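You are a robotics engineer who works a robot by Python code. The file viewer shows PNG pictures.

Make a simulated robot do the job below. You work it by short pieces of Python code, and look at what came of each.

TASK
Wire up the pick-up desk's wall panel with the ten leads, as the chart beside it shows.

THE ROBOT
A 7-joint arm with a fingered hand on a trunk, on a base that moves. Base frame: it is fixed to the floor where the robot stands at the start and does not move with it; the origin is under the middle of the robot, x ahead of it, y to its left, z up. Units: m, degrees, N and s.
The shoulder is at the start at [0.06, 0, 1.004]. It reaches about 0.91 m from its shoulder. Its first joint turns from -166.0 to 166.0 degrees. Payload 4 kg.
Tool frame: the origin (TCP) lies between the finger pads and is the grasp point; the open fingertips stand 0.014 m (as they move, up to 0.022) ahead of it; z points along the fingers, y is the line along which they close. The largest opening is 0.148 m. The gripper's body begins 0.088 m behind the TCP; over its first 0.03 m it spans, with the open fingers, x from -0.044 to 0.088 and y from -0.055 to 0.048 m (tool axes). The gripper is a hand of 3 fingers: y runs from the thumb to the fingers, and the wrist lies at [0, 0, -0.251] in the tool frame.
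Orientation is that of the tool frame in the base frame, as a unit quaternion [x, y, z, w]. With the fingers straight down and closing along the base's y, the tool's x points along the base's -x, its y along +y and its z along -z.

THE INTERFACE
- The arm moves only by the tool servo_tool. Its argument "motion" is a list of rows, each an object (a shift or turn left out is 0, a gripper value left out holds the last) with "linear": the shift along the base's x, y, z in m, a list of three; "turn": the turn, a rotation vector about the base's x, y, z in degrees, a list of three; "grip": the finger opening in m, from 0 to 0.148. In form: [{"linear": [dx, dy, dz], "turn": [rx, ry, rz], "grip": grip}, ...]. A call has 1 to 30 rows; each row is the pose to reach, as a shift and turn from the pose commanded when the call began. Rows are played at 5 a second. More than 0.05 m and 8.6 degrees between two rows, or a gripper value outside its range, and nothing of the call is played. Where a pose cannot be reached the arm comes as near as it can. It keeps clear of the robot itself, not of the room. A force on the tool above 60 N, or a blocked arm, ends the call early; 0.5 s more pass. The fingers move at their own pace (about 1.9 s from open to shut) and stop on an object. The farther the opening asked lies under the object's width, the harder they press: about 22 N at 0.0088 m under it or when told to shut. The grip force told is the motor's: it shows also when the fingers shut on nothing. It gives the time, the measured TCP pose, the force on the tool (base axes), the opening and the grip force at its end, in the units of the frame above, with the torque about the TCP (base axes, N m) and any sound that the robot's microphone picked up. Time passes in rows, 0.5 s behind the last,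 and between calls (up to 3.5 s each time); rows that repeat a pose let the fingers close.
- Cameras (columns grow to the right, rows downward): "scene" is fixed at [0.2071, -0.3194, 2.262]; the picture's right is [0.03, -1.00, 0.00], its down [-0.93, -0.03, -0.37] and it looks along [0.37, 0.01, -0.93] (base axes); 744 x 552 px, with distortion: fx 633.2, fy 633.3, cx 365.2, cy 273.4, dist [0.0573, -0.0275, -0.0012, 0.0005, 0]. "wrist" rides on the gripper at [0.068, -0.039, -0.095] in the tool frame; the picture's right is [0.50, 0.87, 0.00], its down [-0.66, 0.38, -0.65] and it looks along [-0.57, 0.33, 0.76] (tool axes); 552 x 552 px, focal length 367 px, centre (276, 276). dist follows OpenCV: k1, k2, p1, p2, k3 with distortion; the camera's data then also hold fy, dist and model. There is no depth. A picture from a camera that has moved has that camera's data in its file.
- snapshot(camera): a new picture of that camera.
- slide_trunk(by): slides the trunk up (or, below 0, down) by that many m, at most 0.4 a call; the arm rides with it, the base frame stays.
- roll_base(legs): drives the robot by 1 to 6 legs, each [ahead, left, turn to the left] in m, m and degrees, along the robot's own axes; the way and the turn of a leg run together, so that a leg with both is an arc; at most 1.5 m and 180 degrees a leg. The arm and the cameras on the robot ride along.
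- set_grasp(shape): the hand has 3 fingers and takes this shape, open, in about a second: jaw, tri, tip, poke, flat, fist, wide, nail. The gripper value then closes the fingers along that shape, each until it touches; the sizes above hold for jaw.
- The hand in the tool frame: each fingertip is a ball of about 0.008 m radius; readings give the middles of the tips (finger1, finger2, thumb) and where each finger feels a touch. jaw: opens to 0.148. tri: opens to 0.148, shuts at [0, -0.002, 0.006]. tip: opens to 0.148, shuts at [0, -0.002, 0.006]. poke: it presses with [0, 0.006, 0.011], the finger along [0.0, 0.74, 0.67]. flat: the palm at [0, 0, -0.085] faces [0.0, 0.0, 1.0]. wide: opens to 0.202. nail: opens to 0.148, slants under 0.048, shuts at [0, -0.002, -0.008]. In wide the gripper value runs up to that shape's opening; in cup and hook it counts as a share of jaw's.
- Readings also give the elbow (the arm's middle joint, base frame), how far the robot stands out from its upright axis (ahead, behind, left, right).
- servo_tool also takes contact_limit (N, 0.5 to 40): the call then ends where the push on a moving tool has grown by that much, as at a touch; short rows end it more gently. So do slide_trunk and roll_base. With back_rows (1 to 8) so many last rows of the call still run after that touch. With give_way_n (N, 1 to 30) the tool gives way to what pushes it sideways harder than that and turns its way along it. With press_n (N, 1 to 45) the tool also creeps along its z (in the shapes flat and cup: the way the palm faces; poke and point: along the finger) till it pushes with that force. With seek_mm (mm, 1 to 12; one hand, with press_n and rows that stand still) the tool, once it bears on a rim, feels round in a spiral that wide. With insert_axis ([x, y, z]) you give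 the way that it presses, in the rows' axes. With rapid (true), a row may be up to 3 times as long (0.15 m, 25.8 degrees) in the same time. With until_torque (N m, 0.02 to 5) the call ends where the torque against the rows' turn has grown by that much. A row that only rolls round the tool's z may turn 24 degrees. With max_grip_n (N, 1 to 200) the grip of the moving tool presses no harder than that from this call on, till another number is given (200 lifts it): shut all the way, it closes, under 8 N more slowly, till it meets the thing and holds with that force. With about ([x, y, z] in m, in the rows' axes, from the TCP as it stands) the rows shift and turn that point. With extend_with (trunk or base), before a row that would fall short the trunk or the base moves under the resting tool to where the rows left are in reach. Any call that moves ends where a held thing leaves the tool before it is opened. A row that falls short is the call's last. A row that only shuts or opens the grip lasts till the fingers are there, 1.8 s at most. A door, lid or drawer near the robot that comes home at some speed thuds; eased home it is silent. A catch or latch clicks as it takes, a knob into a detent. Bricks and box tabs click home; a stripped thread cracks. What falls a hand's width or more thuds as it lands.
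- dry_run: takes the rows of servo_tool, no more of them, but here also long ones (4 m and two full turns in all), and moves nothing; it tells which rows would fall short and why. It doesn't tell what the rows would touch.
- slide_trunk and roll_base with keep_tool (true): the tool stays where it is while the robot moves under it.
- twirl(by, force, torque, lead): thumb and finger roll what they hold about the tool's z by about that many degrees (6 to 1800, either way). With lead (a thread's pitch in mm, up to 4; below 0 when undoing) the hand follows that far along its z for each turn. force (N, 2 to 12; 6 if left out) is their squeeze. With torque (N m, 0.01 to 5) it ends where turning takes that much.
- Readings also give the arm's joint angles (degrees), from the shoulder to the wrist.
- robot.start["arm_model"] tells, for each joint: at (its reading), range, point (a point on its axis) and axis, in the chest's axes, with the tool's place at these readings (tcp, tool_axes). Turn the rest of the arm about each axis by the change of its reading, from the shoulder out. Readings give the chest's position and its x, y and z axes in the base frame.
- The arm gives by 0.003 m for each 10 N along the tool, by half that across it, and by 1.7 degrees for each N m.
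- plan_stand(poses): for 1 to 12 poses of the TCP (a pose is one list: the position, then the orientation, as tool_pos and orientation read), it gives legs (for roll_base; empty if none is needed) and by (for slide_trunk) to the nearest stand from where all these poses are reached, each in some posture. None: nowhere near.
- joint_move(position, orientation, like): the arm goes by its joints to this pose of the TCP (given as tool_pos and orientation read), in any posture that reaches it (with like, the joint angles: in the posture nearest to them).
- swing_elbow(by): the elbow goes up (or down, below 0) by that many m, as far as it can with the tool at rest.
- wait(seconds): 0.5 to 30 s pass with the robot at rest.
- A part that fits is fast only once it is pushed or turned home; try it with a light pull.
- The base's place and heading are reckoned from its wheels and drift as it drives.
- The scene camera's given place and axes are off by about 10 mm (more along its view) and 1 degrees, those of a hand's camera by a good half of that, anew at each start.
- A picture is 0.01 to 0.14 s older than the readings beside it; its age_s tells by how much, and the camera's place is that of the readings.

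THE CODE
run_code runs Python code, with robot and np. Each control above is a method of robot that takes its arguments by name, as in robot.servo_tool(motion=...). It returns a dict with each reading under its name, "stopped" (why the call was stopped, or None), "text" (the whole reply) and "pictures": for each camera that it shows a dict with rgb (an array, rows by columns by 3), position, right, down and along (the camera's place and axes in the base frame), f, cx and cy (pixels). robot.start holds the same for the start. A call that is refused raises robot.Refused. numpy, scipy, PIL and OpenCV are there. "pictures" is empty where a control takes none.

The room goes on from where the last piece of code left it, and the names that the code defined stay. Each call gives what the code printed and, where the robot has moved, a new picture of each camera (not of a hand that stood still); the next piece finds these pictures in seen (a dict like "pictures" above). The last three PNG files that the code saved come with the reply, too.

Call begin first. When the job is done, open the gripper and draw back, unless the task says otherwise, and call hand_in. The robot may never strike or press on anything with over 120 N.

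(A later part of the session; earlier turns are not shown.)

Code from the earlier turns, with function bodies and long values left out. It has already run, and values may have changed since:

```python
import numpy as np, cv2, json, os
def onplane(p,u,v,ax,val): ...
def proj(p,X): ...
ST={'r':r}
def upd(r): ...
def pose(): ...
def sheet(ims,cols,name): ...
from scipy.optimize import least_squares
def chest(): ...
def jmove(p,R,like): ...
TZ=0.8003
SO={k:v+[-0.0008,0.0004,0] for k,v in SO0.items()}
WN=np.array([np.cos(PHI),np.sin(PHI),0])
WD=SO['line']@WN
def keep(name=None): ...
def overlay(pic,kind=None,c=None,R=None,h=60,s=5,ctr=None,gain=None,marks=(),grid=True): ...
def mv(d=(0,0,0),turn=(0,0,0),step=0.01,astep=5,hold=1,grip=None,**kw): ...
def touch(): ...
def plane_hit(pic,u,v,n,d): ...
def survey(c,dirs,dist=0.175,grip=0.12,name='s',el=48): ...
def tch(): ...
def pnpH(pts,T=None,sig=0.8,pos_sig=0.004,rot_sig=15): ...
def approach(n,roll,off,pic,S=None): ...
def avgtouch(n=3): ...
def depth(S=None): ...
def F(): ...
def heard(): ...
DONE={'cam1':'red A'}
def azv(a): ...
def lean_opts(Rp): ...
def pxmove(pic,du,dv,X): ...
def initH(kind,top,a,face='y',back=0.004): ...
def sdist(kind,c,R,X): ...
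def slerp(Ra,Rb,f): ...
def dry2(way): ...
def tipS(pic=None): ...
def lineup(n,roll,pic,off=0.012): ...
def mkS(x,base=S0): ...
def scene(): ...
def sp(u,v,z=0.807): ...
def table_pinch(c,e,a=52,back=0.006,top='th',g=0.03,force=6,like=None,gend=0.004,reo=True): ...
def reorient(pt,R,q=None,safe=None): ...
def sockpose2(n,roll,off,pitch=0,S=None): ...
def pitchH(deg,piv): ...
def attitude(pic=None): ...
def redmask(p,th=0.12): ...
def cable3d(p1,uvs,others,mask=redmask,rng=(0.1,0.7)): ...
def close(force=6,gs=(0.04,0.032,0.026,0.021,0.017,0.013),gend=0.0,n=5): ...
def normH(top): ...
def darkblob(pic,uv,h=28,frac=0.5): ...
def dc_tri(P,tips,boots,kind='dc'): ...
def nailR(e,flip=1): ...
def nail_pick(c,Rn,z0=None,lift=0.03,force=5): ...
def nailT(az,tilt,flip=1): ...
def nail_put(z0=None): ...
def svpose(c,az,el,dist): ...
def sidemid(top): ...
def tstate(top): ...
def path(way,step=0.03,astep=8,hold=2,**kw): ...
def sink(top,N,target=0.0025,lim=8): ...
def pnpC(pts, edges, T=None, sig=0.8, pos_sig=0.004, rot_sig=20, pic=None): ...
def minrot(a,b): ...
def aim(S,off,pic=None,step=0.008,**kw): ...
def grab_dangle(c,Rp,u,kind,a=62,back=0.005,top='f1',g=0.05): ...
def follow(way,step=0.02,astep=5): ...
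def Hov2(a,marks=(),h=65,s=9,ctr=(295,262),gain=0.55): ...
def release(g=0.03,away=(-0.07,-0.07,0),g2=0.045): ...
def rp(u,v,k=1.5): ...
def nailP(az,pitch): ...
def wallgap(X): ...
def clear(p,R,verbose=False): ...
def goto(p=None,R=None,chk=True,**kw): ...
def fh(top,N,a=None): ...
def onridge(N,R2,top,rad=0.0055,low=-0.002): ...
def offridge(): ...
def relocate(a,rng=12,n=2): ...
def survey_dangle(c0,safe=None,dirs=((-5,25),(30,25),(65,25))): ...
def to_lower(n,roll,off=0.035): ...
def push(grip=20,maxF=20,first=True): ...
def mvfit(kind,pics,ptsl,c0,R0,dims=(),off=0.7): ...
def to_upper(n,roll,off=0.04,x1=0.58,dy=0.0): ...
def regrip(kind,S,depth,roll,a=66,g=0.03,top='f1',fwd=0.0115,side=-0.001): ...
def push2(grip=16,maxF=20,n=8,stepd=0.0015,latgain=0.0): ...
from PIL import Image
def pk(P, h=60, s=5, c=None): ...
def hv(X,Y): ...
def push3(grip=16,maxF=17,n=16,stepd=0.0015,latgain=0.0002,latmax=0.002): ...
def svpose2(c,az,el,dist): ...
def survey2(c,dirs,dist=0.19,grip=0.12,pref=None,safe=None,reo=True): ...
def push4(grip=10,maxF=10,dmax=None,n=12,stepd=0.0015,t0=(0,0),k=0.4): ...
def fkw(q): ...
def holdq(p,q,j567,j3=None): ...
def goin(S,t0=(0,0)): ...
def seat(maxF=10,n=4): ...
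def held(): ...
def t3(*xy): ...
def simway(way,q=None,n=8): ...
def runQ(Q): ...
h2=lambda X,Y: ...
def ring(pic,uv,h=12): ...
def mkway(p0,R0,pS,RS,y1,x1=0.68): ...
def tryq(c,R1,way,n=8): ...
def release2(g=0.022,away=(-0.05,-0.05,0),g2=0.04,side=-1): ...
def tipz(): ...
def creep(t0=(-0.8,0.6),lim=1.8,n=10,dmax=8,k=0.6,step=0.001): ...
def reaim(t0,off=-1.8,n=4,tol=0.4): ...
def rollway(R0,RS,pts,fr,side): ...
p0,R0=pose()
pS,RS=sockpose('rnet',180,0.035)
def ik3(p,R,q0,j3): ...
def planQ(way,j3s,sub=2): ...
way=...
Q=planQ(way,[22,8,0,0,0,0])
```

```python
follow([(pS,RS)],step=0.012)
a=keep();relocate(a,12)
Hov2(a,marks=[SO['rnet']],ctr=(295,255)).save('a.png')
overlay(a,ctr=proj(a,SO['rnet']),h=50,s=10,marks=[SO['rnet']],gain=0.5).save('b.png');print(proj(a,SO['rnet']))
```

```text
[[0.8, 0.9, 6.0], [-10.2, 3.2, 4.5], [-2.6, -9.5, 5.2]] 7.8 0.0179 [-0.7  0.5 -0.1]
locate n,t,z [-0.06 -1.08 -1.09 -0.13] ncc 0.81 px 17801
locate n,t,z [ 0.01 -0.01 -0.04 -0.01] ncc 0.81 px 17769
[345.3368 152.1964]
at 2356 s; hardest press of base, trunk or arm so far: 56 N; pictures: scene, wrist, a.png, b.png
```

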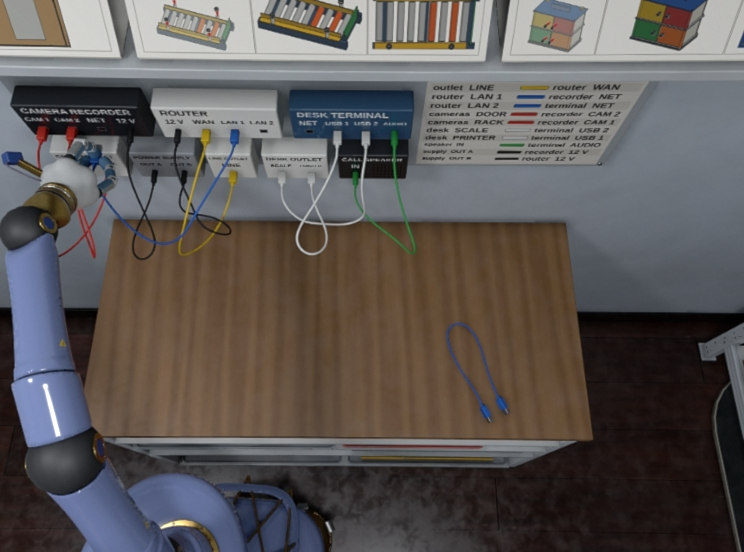

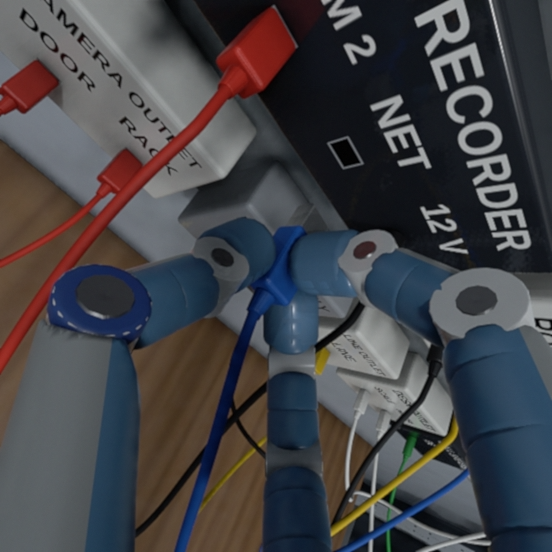

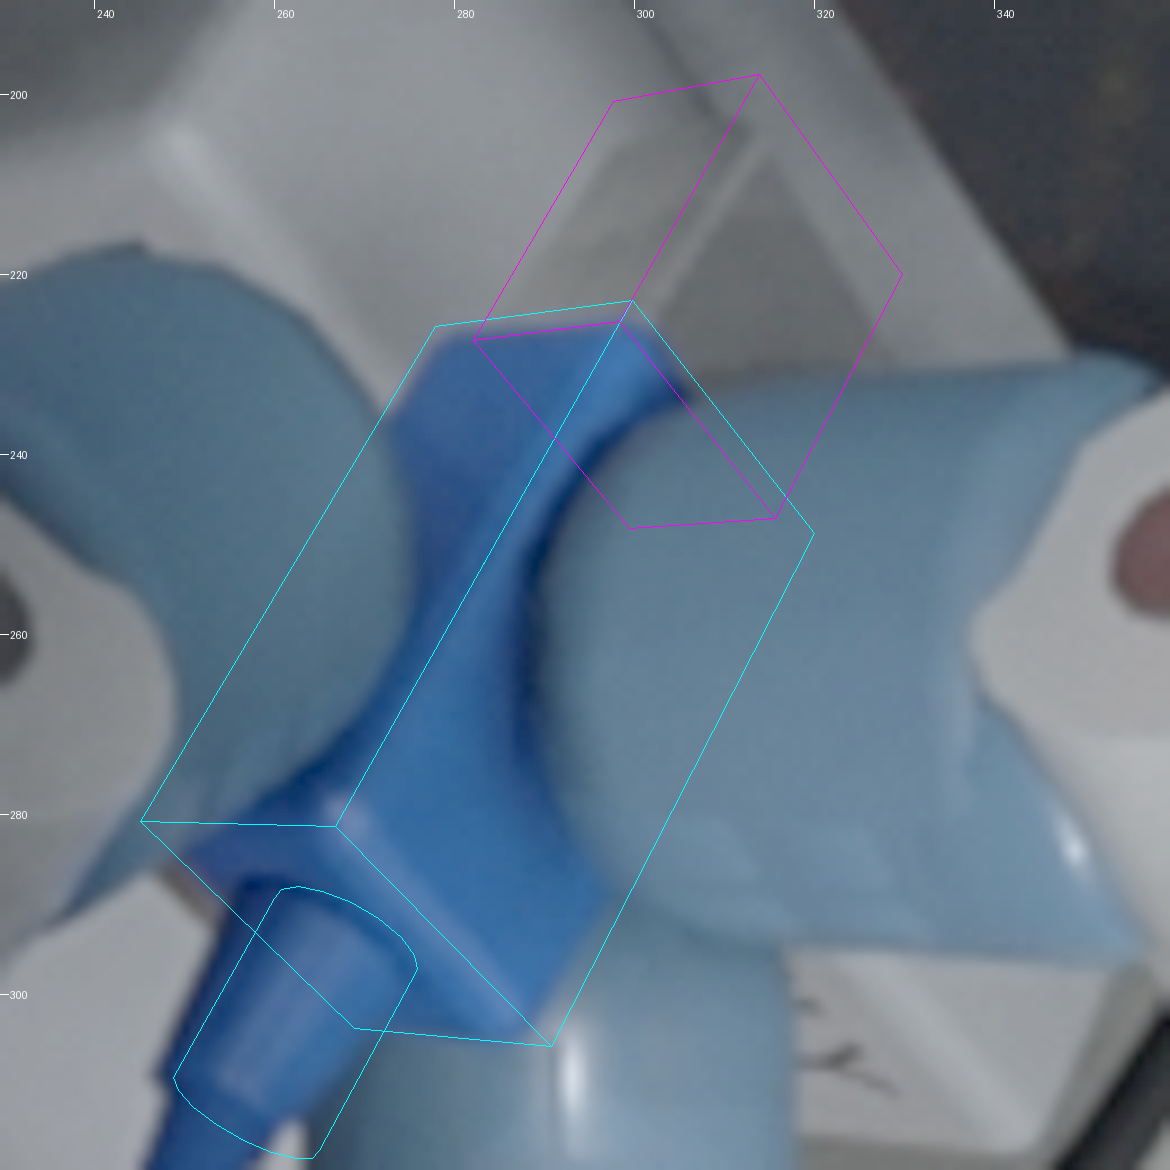

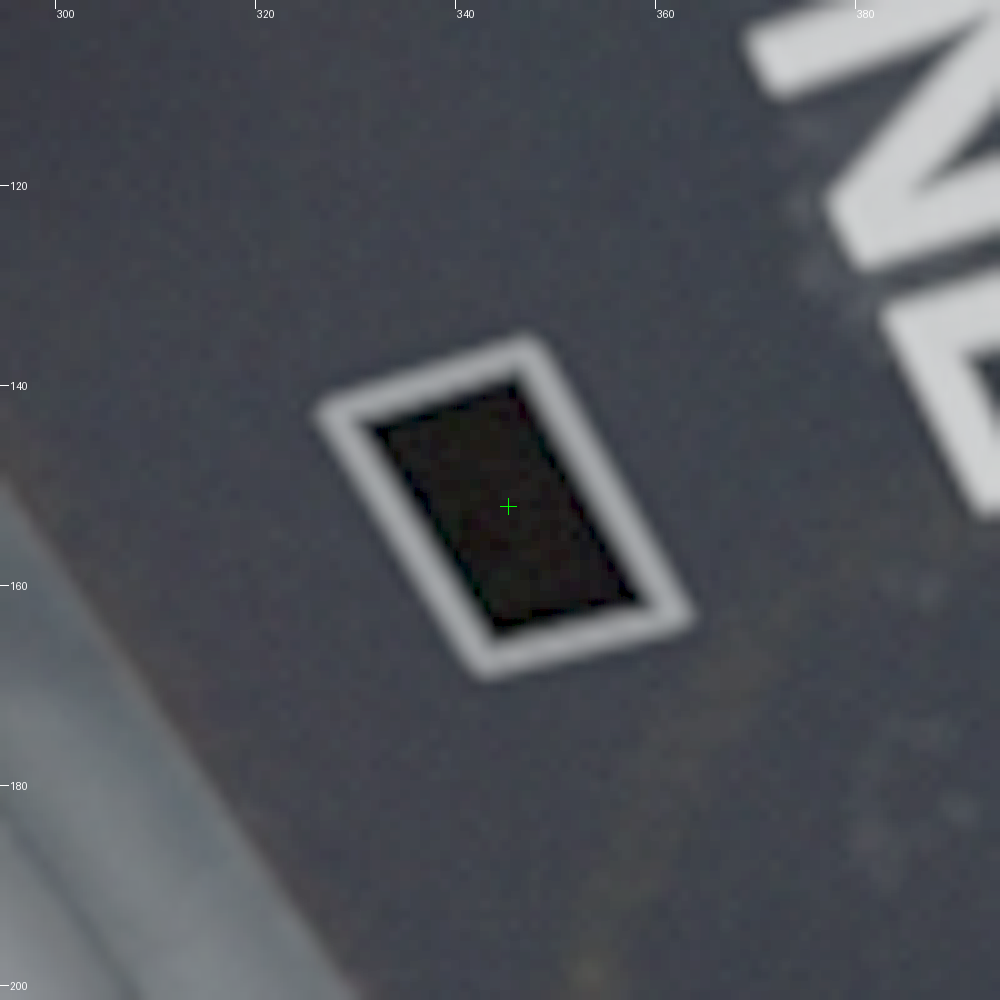

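```python
hw=lambda X,Y:hv(X,Y-63)
pnpH({'n--':hw(768,140),'n-+':hw(622,155),'n+-':hw(895,350),'f--':hw(635,320),'f-+':hw(445,336),'r--':hw(338,812),'r+-':hw(522,1036),'boot':hw(218,1108)})
cs=[plane_hit(a,X/10+295-0.5,Y/10+102-0.5,WN,WD) for X,Y in ((312,412),(533,333),(697,622),(483,682))];S=np.mean(cs,0);print((S-SO['rnet'])*1000);ST['S']=S
approach('rnet',180,0.008,a,S);a=keep();print(tipS(a));touch()
Hov2(a,marks=[S],ctr=(300,245)).save('a.png')
```

```text
dx [-0.8  0.3  0.8  1.8  1.1  2.8] sd [0.2 0.2 0.4 1.3 0.6 0.5] res [-0.7 -0.2 -0.3  0.2 -0.6 -1.1  1.2  1.2  1.6  0.9 -0.8  0.5 -0.2  0.2  0.6 -1.4 -0.   0.1 -1.1]
c [-0.0026 -0.0014  0.0109] e [0.4956 0.2744 0.8241] y [-0.4756  0.8796 -0.0069] contacts [array([-1.7,  0.4, -6.2]), array([-7.8,  7.7,  0.1]), array([-6.9, -7.1, -0.1])]
[ 0.0368 -0.4    -0.3815]
move [27.2  1.7 -0.8] [-1.6  1.1  2.7]
[-7.846  -0.1258 -1.4164]
tips [[0.0071, 0.0039, 0.0018], [-0.0115, 0.0063, 0.0049], [-0.0002, -0.0151, 0.0048]] touch [[0.0021, 0.0025, 0.0065], [-0.0103, 0.0026, 0.0045], [-0.0024, -0.0118, 0.005]] gap 0.0195 gf 7.9 F [-0.3, -0.3, -0.2] [-0.13, -0.08, -0.05] stop None
at 2358 s; hardest press of base, trunk or arm so far: 56 N; pictures: scene, wrist, a.png
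```

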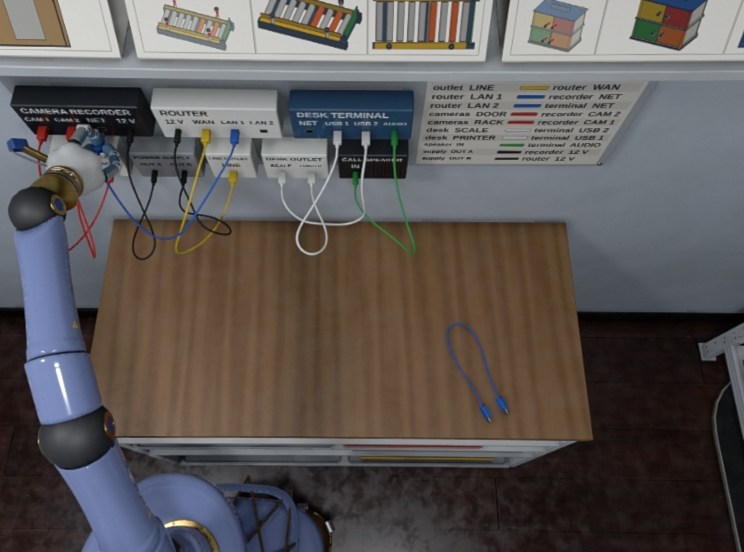

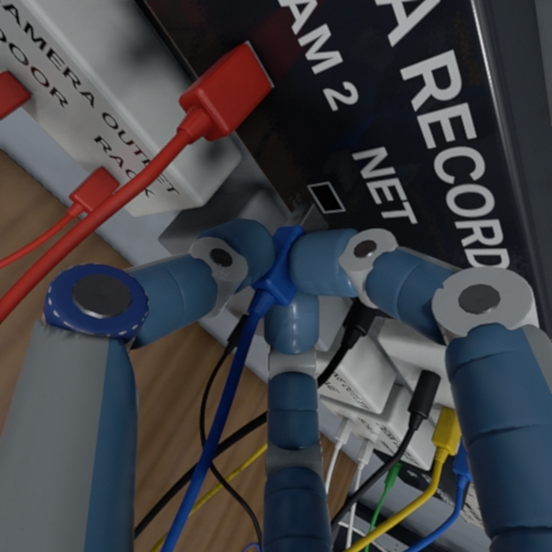

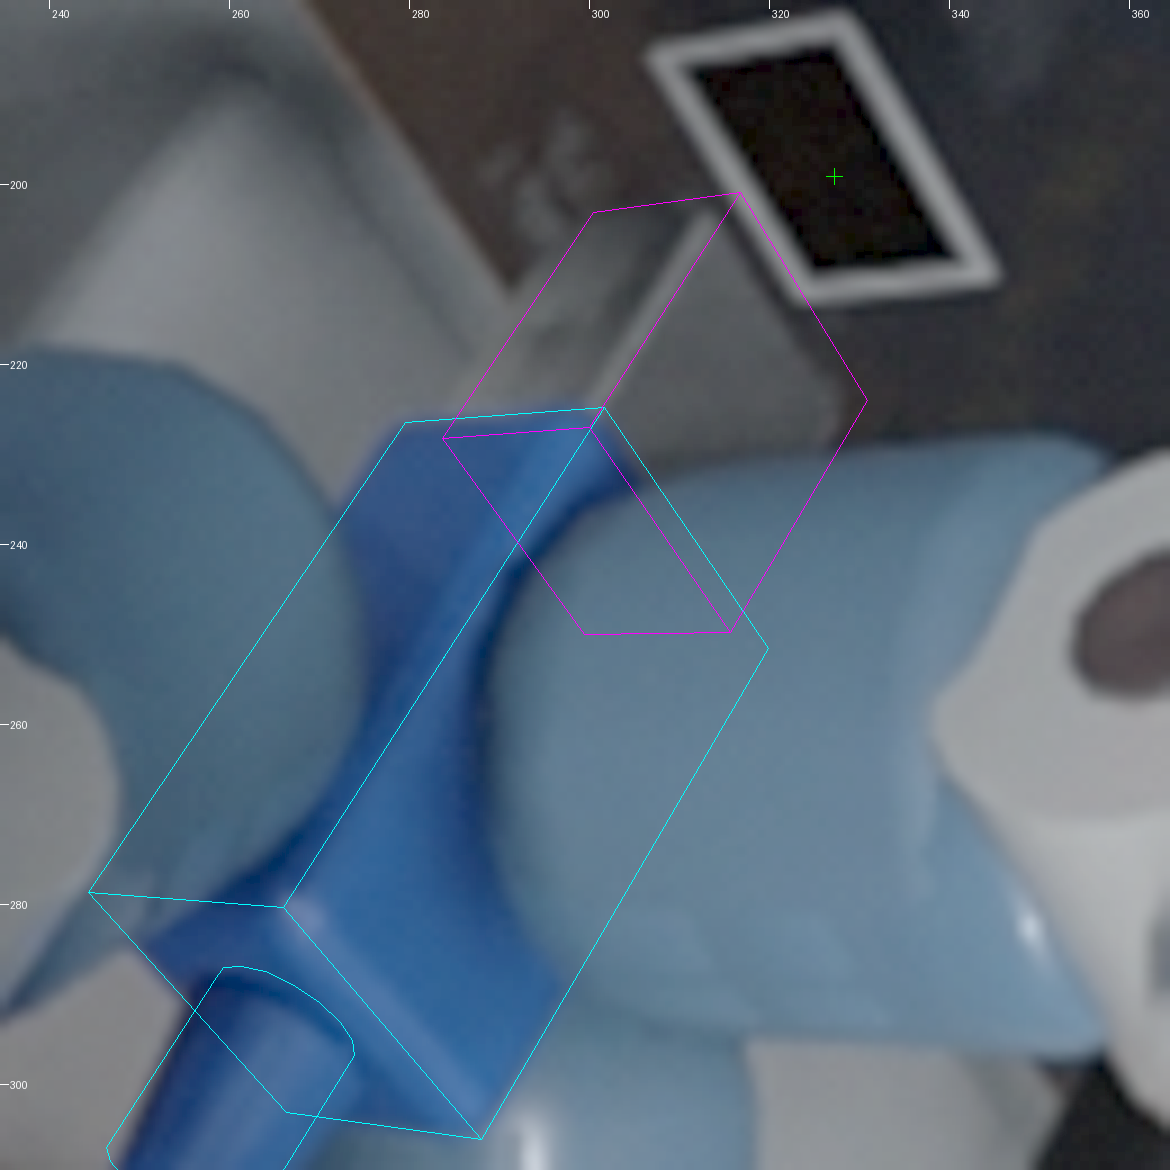

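```python
hw=lambda X,Y:np.array([X/9+234.5,Y/9+179.5])
pnpH({'n--':hw(712,212),'n-+':hw(572,245),'n+-':hw(842,422),'f--':hw(590,405),'f-+':hw(398,420),'r--':hw(303,905),'r+-':hw(482,1135)})
S2=np.mean([plane_hit(a,*hw(X,Y),WN,WD) for X,Y in ((645,52),(848,10),(1002,282),(800,306))],0);print((S2-S)*1000);S=S2;ST['S']=S
a=reaim((0,0),off=-2)
r=mv(WN*0.009,step=0.001,contact_limit=2.5);b=keep();print(tipS(b),F(),r['stopped']);touch()
sheet([Hov2(a,marks=[S],ctr=(300,240),h=55,s=8),Hov2(b,marks=[S],ctr=(300,240),h=55,s=8)],2,'a.png')
```

```text
dx [ 1.1 -0.7 -1.4  0.5 -1.4 -0.3] sd [0.3 0.2 0.4 1.3 0.6 0.5] res [-0.   0.6 -1.  -1.2 -0.3 -0.1  1.1  0.5  0.9  0.8 -1.1  0.1  0.5 -0.8 -0.1  1.3  1. ]
c [-0.0015 -0.0021  0.0095] e [0.4808 0.2599 0.8374] y [-0.4795  0.8775  0.003 ] contacts [array([ 0.4,  2.2, -6.1]), array([-7.2,  8.3,  1.8]), array([-6.7, -8.1,  2.1])]
[-0.052   0.5656 -0.2757]
aim [-1.6 -0.2 -0.4] [-0.1  0.2 -0.6]
[2.9323 0.2508 0.4521] [-1.   0.5  1. ] stopped in row 7: the force on the tool changed by as much as was asked; the commanded pose now lies on the row's line, as far along as the tool got
tips [[0.0071, 0.0042, 0.0011], [-0.0129, 0.0069, 0.0056], [-0.0001, -0.0153, 0.0045]] touch [[0.001, 0.0054, 0.0096], [-0.01, 0.0028, 0.0049], [-0.0028, -0.0112, 0.0049]] gap 0.0185 gf 7.5 F [-1.0, 0.4, 1.0] None stop stopped in row 7: the force on the tool changed by as much as was asked; the commanded pose now lies on the row's line, as far along as the tool got
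at 2362 s; hardest press of base, trunk or arm so far: 56 N; pictures: scene, wrist, a.png
```

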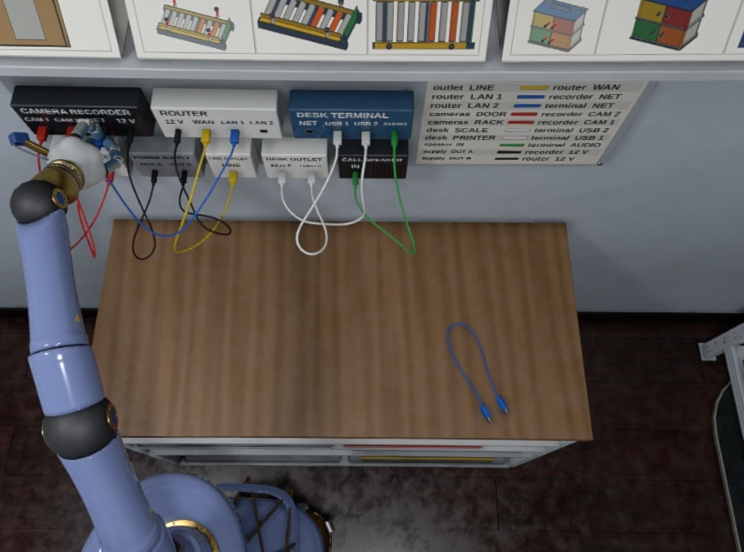

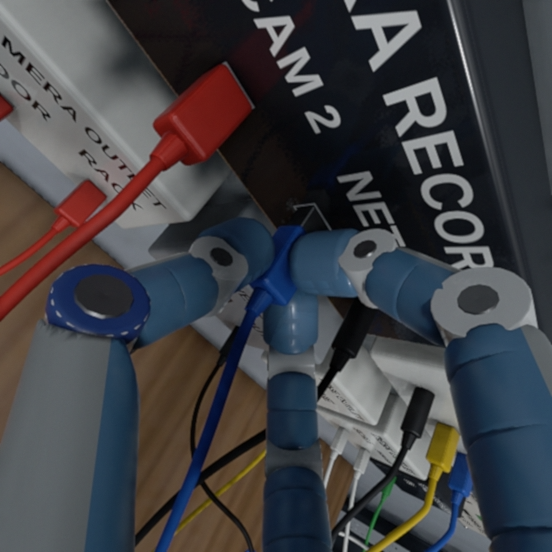

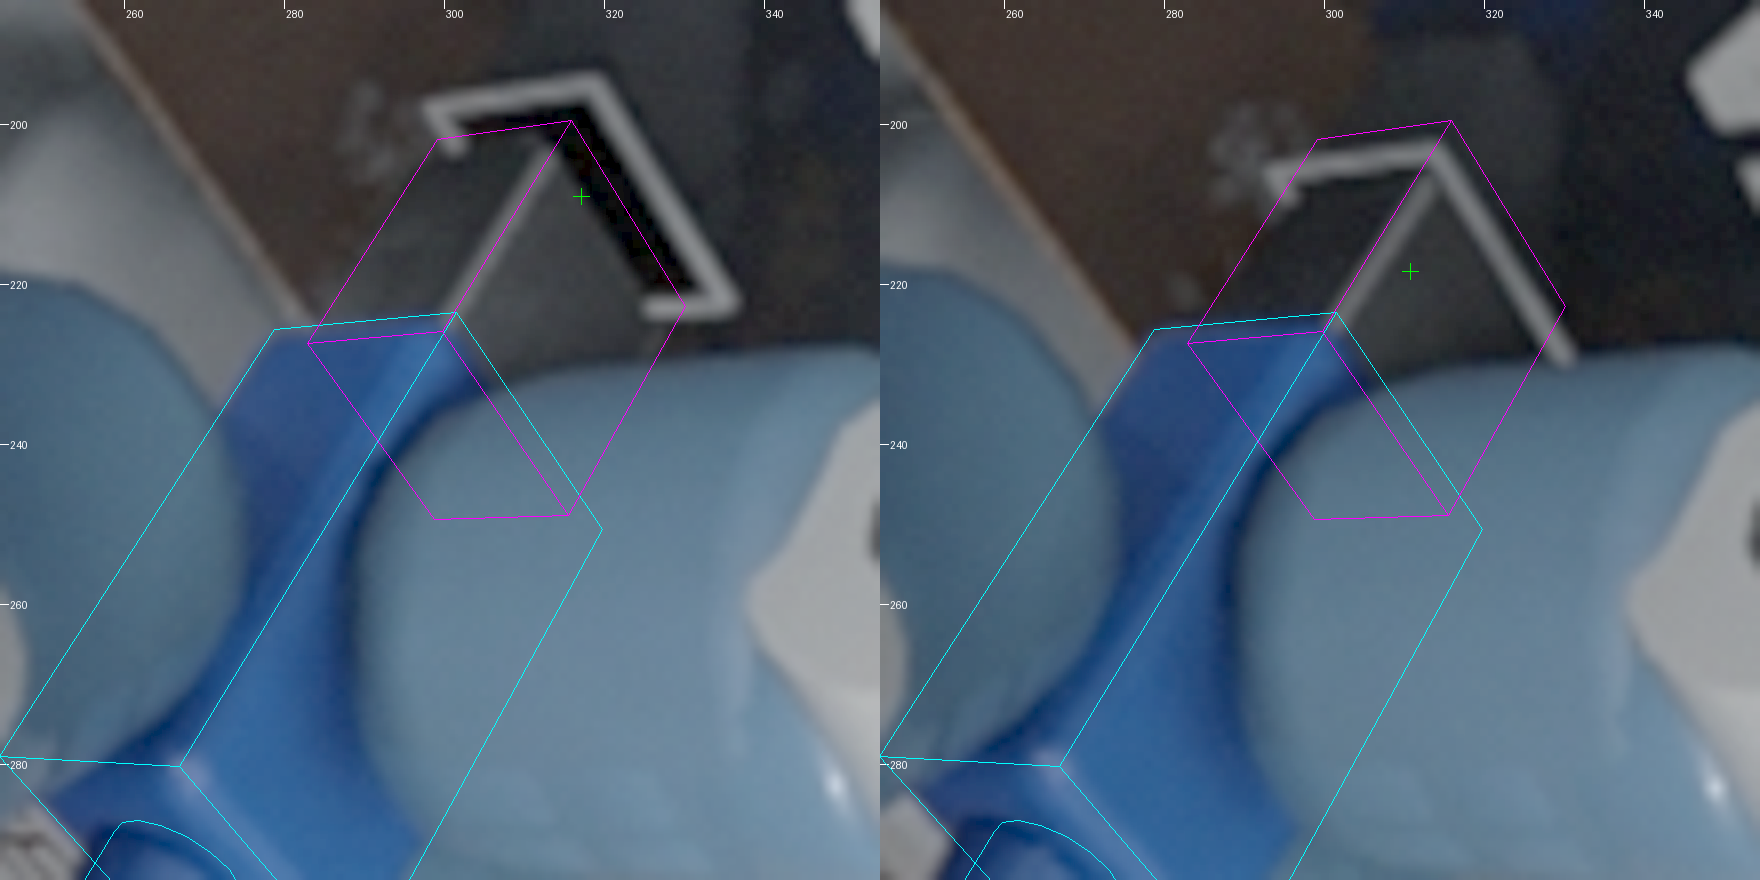

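```python
ok,b=push4(grip=15,maxF=17,t0=(0.2,0.5),n=16,dmax=18,k=0.3)
print(ok);Hov2(b,marks=[S]).save('a.png')
```

```text
start [3.2 0.6 0.7] [0.5 0.1 1.4]
0 [3.3 0.7 1.6] [-3.3  0.6  1.7] 15.1 []  [[1.4, 3.5, 9.0], [-9.7, 1.7, 4.4], [-2.3, -10.7, 4.5]]
1 [3.6 0.5 1.6] [-4.2  0.6  2.2] 15.1 []  [[1.4, 2.0, 9.0], [-10.2, 1.8, 4.3], [-1.9, -11.5, 4.9]]
2 [5.  0.1 1.6] [-4.   0.9  2.5] 14.8 []  [[1.6, 1.3, 8.9], [-9.9, 1.5, 4.6], [-2.9, -11.7, 4.9]]
3 [6.4 0.5 1.6] [-5.  -0.4  3.4] 14.5 []  [[1.6, 3.2, 9.4], [-9.6, 1.9, 3.9], [-1.6, -11.6, 4.8]]
4 [7.5 0.1 1.2] [-4.9 -0.5  2.5] 15.0 []  [[1.8, 2.1, 8.7], [-10.0, 2.1, 4.2], [-1.5, -11.2, 5.3]]
5 [8.1 1.1 1.6] [-8.3 -0.2  3.2] 15.0 []  [[1.5, 2.5, 8.6], [-9.8, 2.3, 3.6], [-2.1, -10.8, 5.0]]
6 [8.9 0.6 1.6] [-9.4  0.5  2.9] 14.7 []  [[2.2, 1.3, 8.9], [-10.3, 2.0, 4.6], [-1.4, -11.2, 5.8]]
7 [10.3  0.6  1.7] [-11.5   1.1   3.8] 15.1 []  [[2.3, 2.2, 9.8], [-10.3, 2.0, 4.1], [-1.7, -11.1, 5.5]]
8 [10.6  0.5  1.5] [-12.4   0.4   4. ] 15.3 []  [[2.5, 2.6, 8.9], [-10.0, 1.9, 3.7], [-1.9, -10.6, 4.6]]
9 [12.5  0.1  1.5] [-9.2  0.7  4.7] 14.8 ['heard: snap']  [[2.0, 1.5, 9.5], [-10.2, 1.4, 3.6], [-2.0, -10.9, 5.0]]
seated [13.2  0.4  0.7] [-5.9  0.6  4.6]
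True
at 2374 s; hardest press of base, trunk or arm so far: 56 N; pictures: scene, wrist, a.png
```

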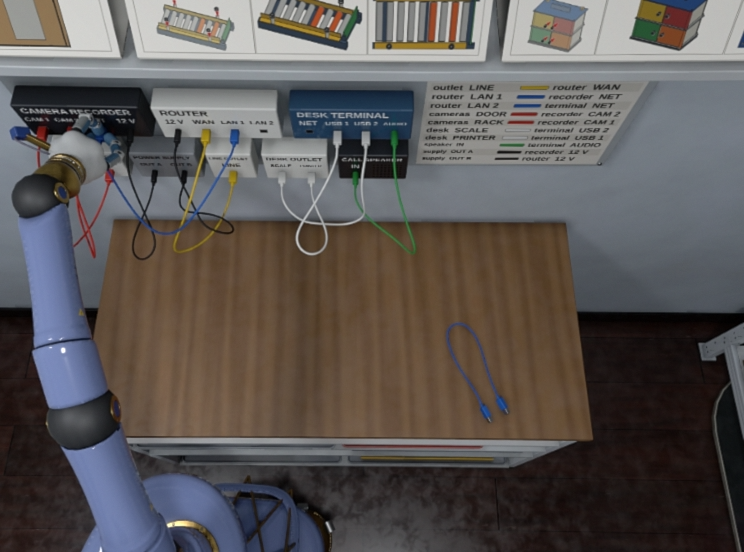

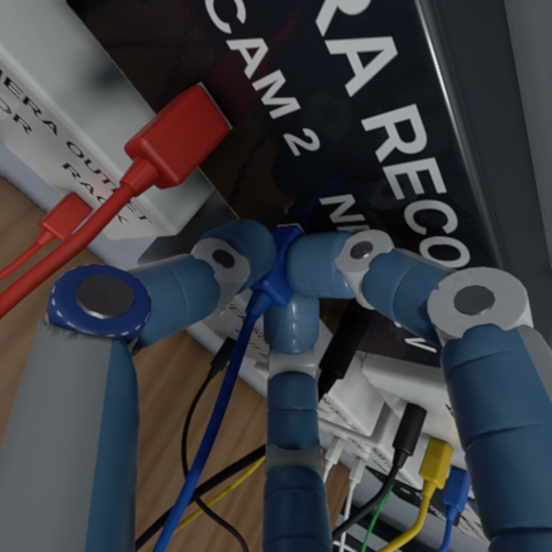

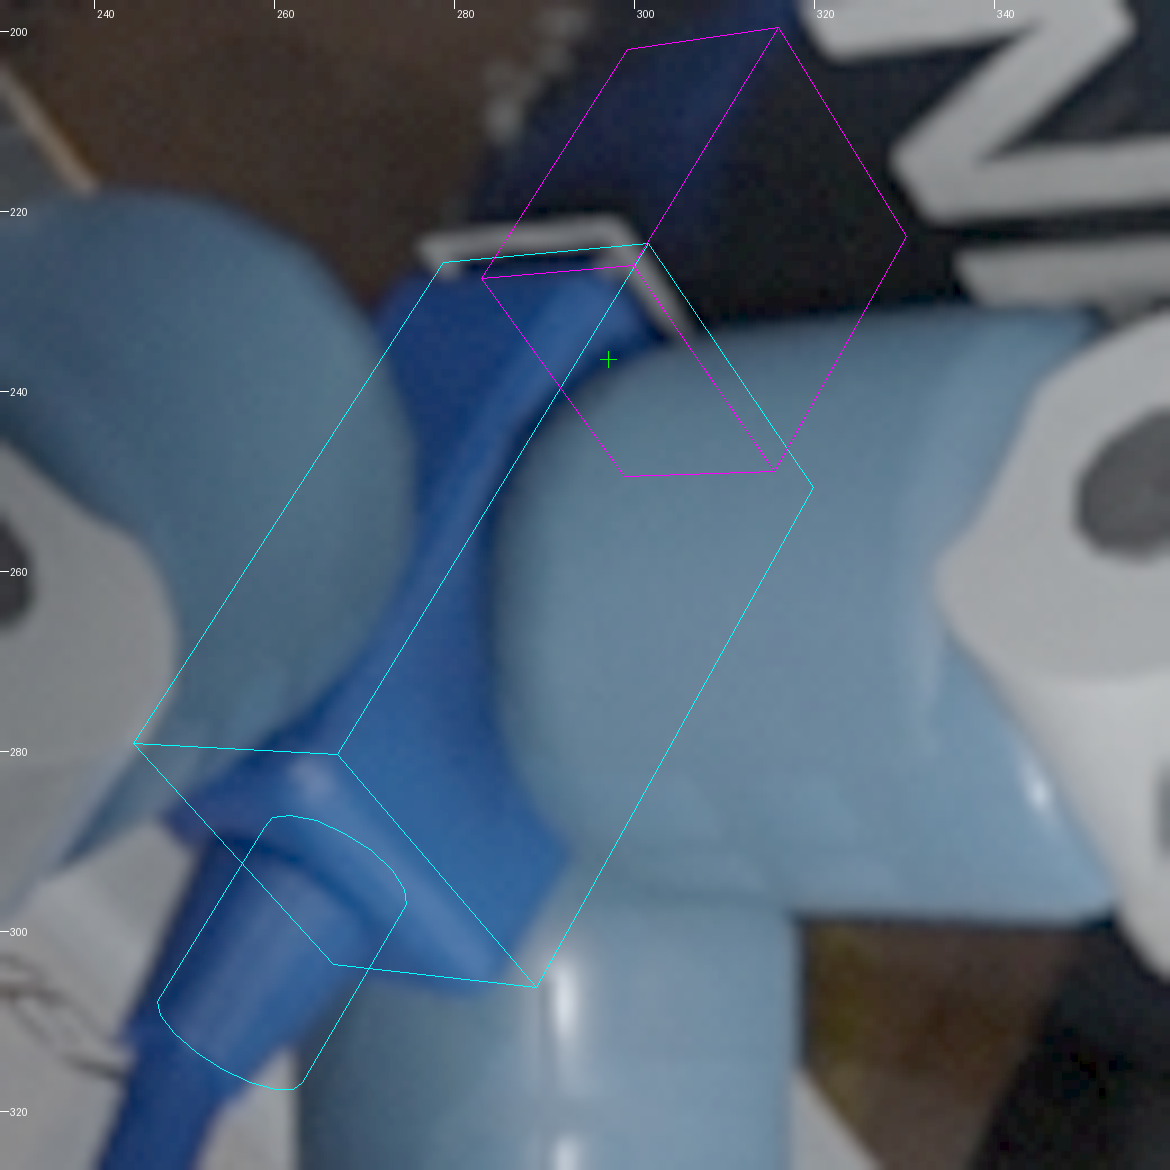

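```python
for i in range(5):
    mv(WN*0.0013,hold=1);b=keep();print(tipS(b).round(1),F(),heard(),[np.round(t*1000,1).tolist() for t in tch()])
    if F()[0]<-13: break
Hov2(b,marks=[S]).save('a.png')
mv(WN*min(-0.001,F()[0]*0.0004),step=0.0025,hold=1);print('eased',F())
```

```text
[13.4  0.3  0.7] [-8.3  1.   5.5] [] [[1.6, 2.7, 9.0], [-10.2, 3.0, 4.3], [-1.7, -10.4, 5.6]]
[14.   0.7  1.3] [-10.6   0.6   3.8] [] [[2.2, 2.9, 9.1], [-9.7, 2.0, 4.3], [-2.4, -10.8, 4.7]]
[14.3  0.8  1.3] [-11.3   1.1   3.9] [] [[1.8, 2.9, 9.4], [-10.3, 2.0, 4.1], [-2.3, -10.9, 5.4]]
[13.8  0.9  1.7] [-14.9   1.    3.1] [] [[2.3, 2.3, 8.6], [-9.8, 2.9, 4.0], [-2.0, -11.1, 4.5]]
eased [-3.5  0.9  5.6]
at 2378 s; hardest press of base, trunk or arm so far: 56 N; pictures: scene, wrist, a.png
```

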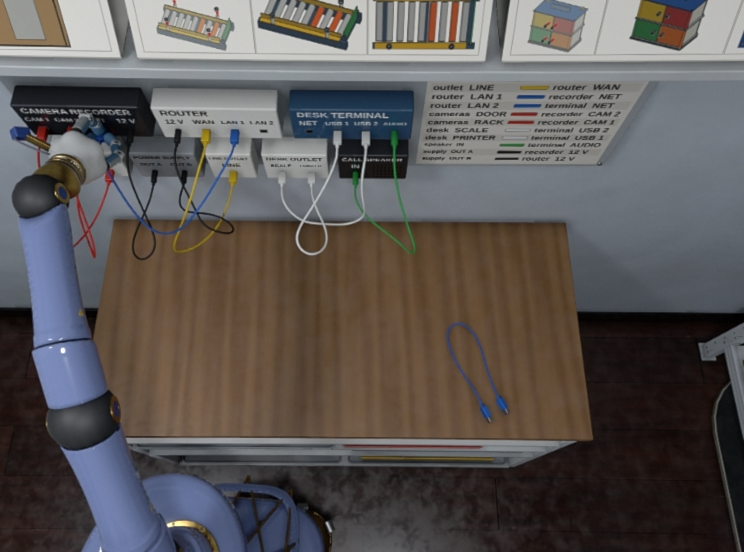

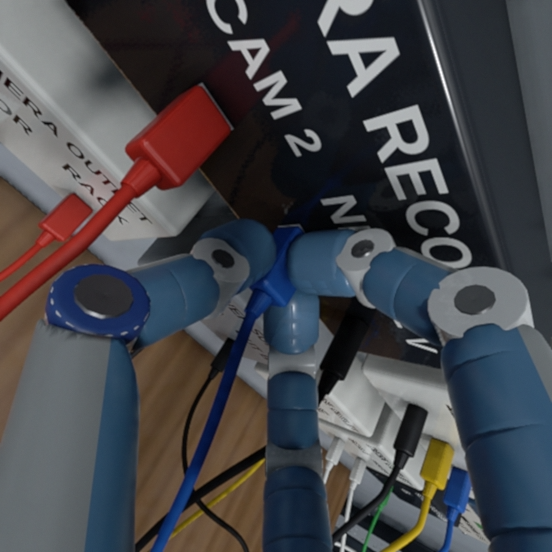

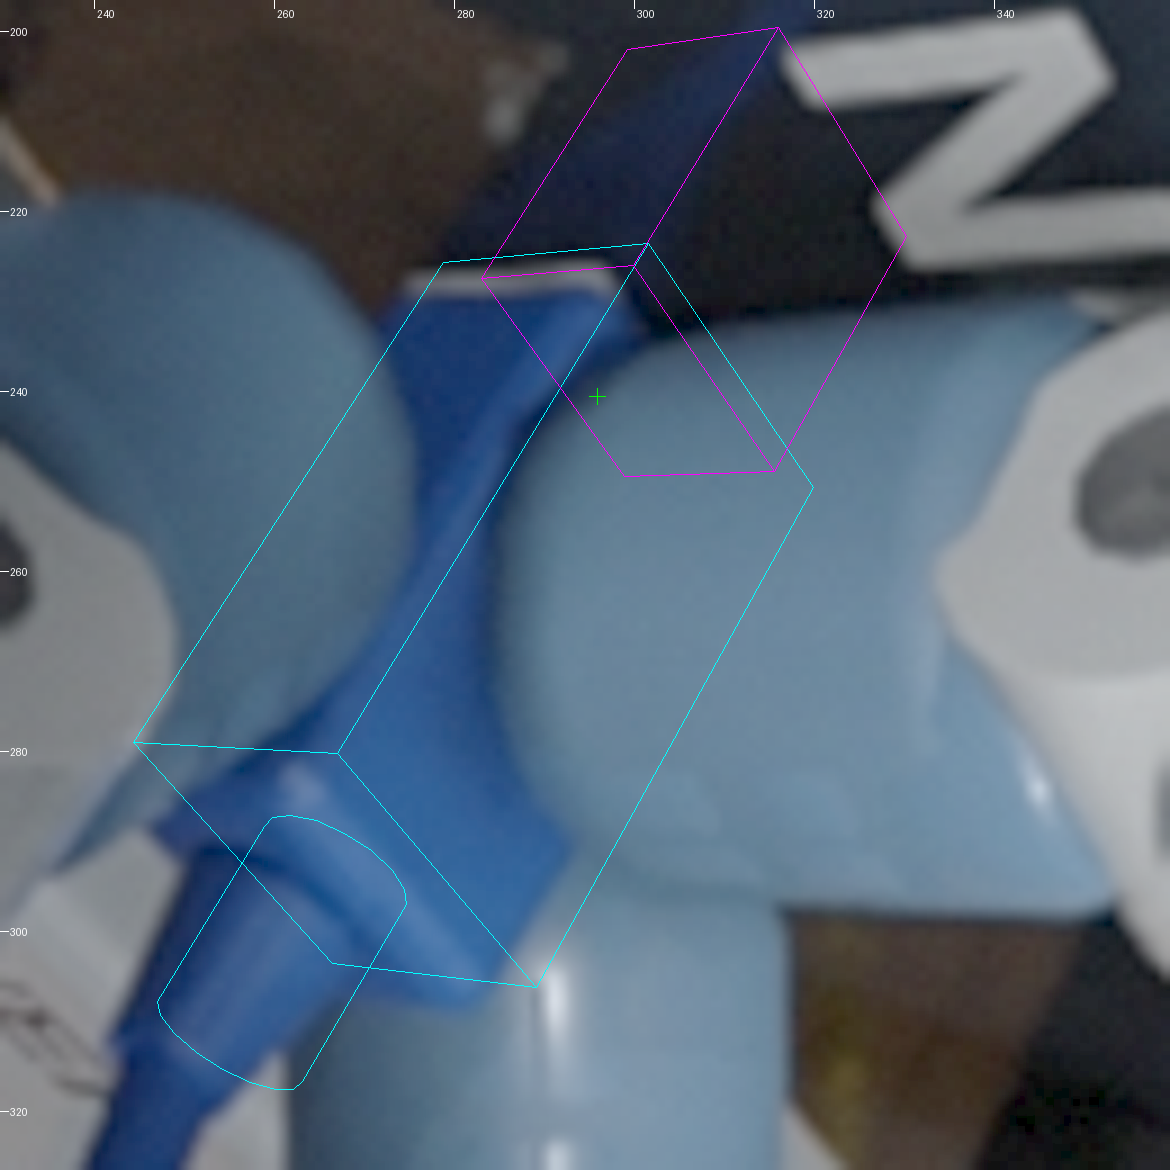

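```python
DONE['rnet']='blue1'
j,k=release2(g=0.023,away=(-0.05,0,0.045),g2=0.028)
sheet([overlay(j,ctr=proj(j,S),h=75,s=6,gain=0.6),overlay(k,ctr=proj(k,S),h=100,s=4,gain=0.6)],2,'a.png')
```

```text
open [ 0.6 -0.5  2.3] [[0.0054, 0.0071, 0.0108], None, [-0.0029, -0.0112, 0.0065]]
withdrawn None []
at 2386 s; hardest press of base, trunk or arm so far: 56 N; pictures: scene, wrist, a.png
```

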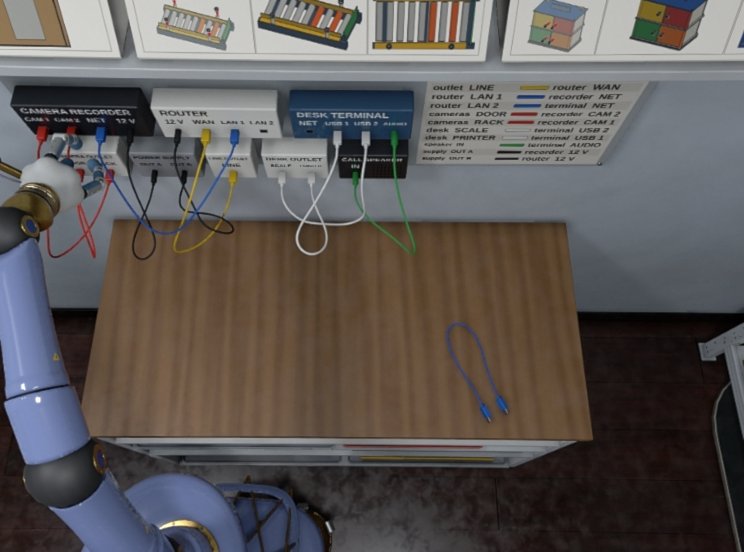

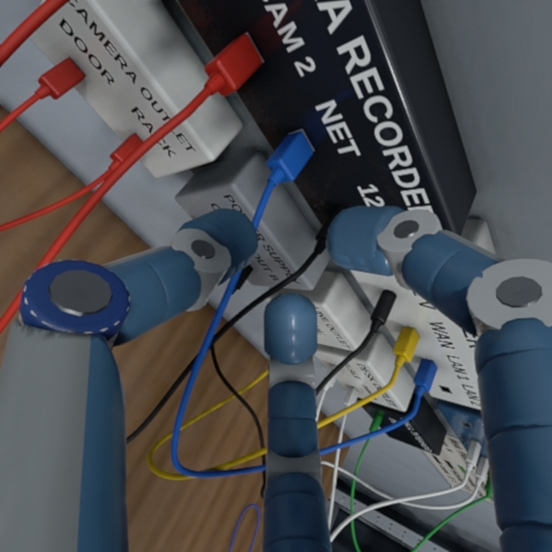

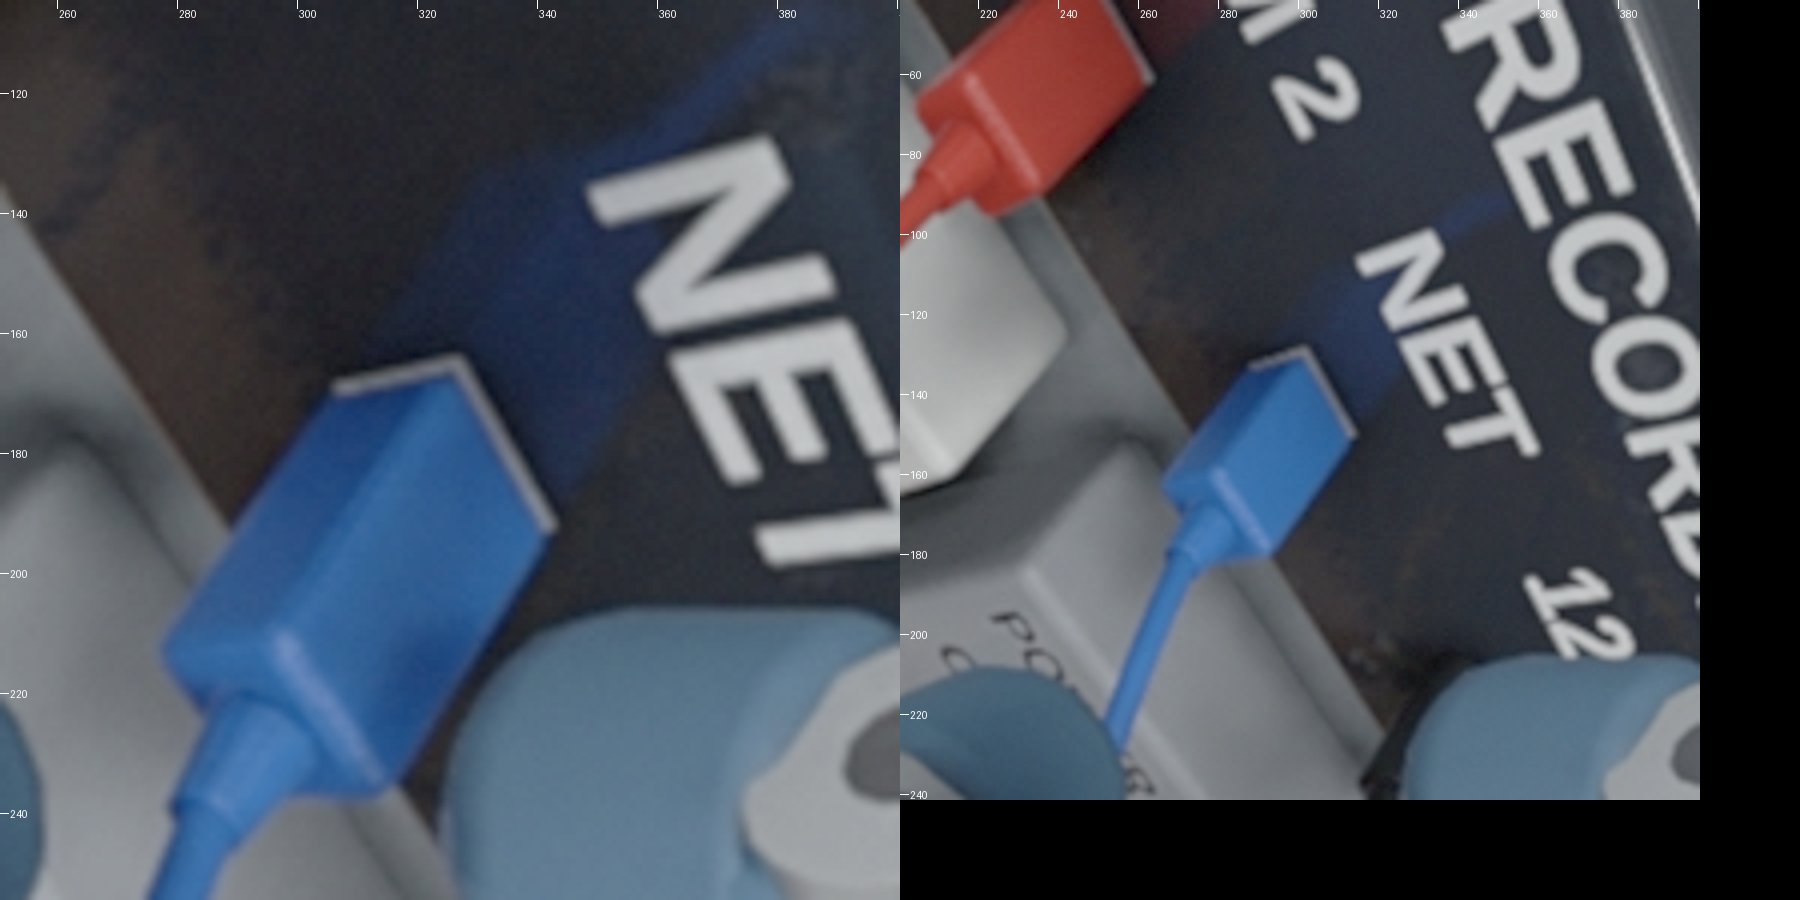

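```python
goto([0.60,0.20,1.38],step=0.025)
Rd=nailR(azv(180))
q=ik3(np.array([0.48,0.0,1.12]),Rd,[0,10,0,100,0,70,0],0)[0];print(q)
p,R=svpose(np.array([0.50,0.0,1.05]),0,45,0.19);q2=ik3(p,R,[0,10,0,100,0,70,-60],0)[0];print(p,q2)
goto([0.53,0.14,1.33],step=0.025)
print(ST['r']['joint angles']);r=jmove(p,R,q2);print(r['joint angles'],r['stopped'])
r=upd(robot.roll_base(legs=[[0,-0.38,0]]));print(r['text'][:900])
```

```text
[  8.3493   0.6388   0.     101.3946   0.013   77.9434 -96.1809]
[0.4521 0.0054 1.1009] [  8.1498  -6.525    0.     112.4853   0.3115  70.1511 -66.3774]
[-20.9, -22.4, -1.4, 104.5, -18.9, 45.0, 84.4]
[4.6, -6.5, -3.2, 112.5, -0.1, 70.0, -66.1] None
time: 2395.2
tool_pos: [0.467, -0.3719, 1.1013]
orientation: [0.254, 0.966, 0.007, 0.035]
contact_force: [-0.4, 1.0, 0.1]
torque: [-0.03, 0.0, -0.02]
finger_gap: 0.0288
gripper_force: 0.0
shape: jaw
fingertips: [[0.019, 0.0112, 0.0066], [-0.0198, 0.0105, 0.0059], [-0.0001, -0.0224, 0.0056]]
joint angles: [4.6, -6.5, -3.2, 112.4, -0.1, 70.0, -66.0]
elbow: [0.1287, -0.3391, 1.4083]
trunk travel left (down, up): [-0.501, 0.089]
robot x, y, heading: [0.0701, -0.3405, 2.1]
stands out: [0.455, 0.321, 0.328, 0.314]
chest position: [0.0719, -0.3406, 1.066]
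chest axes: [[0.9992, 0.0399, 0.0], [-0.0399, 0.9992, -0.0005], [0.0, 0.0005, 1.0]]
hardest press of base, trunk or arm so far: 56 N
stops so far: 1
at 2395 s; hardest press of base, trunk or arm so far: 56 N; pictures: scene, wrist
```

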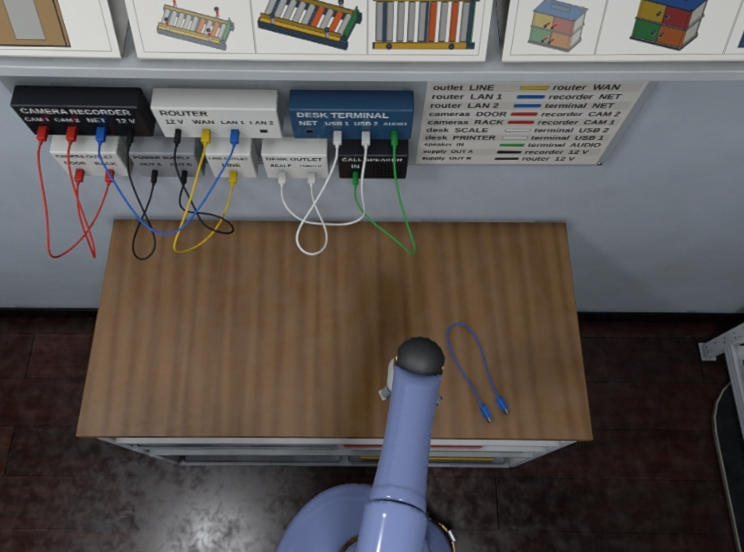

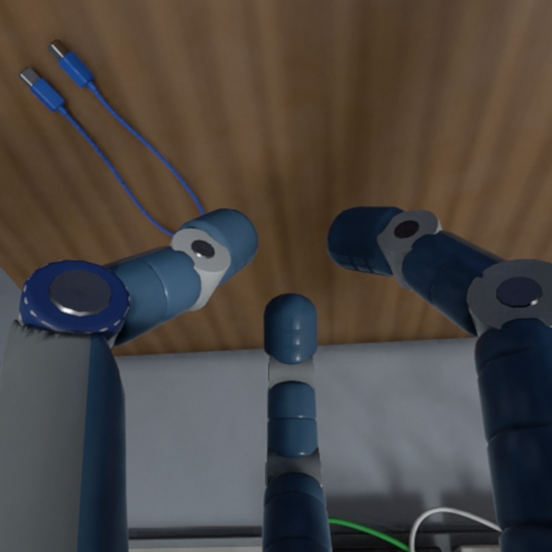

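```python
k=keep();A=onplane(k,76,70,2,TZ+0.007);B=onplane(k,47,95,2,TZ+0.007);print(A,B)
gm=(A+B)/2
P=survey(gm,[-50,0,45],dist=0.19,grip=0.12)
h,s=80,4
sheet([overlay(p,ctr=proj(p,gm),h=h,s=s) for p in P],3,'a.png');f=pk(P,h,s,c=gm)
print(ST['r']['joint angles'])
```

```text
[ 0.4889 -0.5626  0.8073] [ 0.5112 -0.5993  0.8073]
[49.7, 29.7, 9.5, 111.8, -6.3, 38.8, -139.4]
at 2404 s; hardest press of base, trunk or arm so far: 56 N; pictures: scene, wrist, a.png
```

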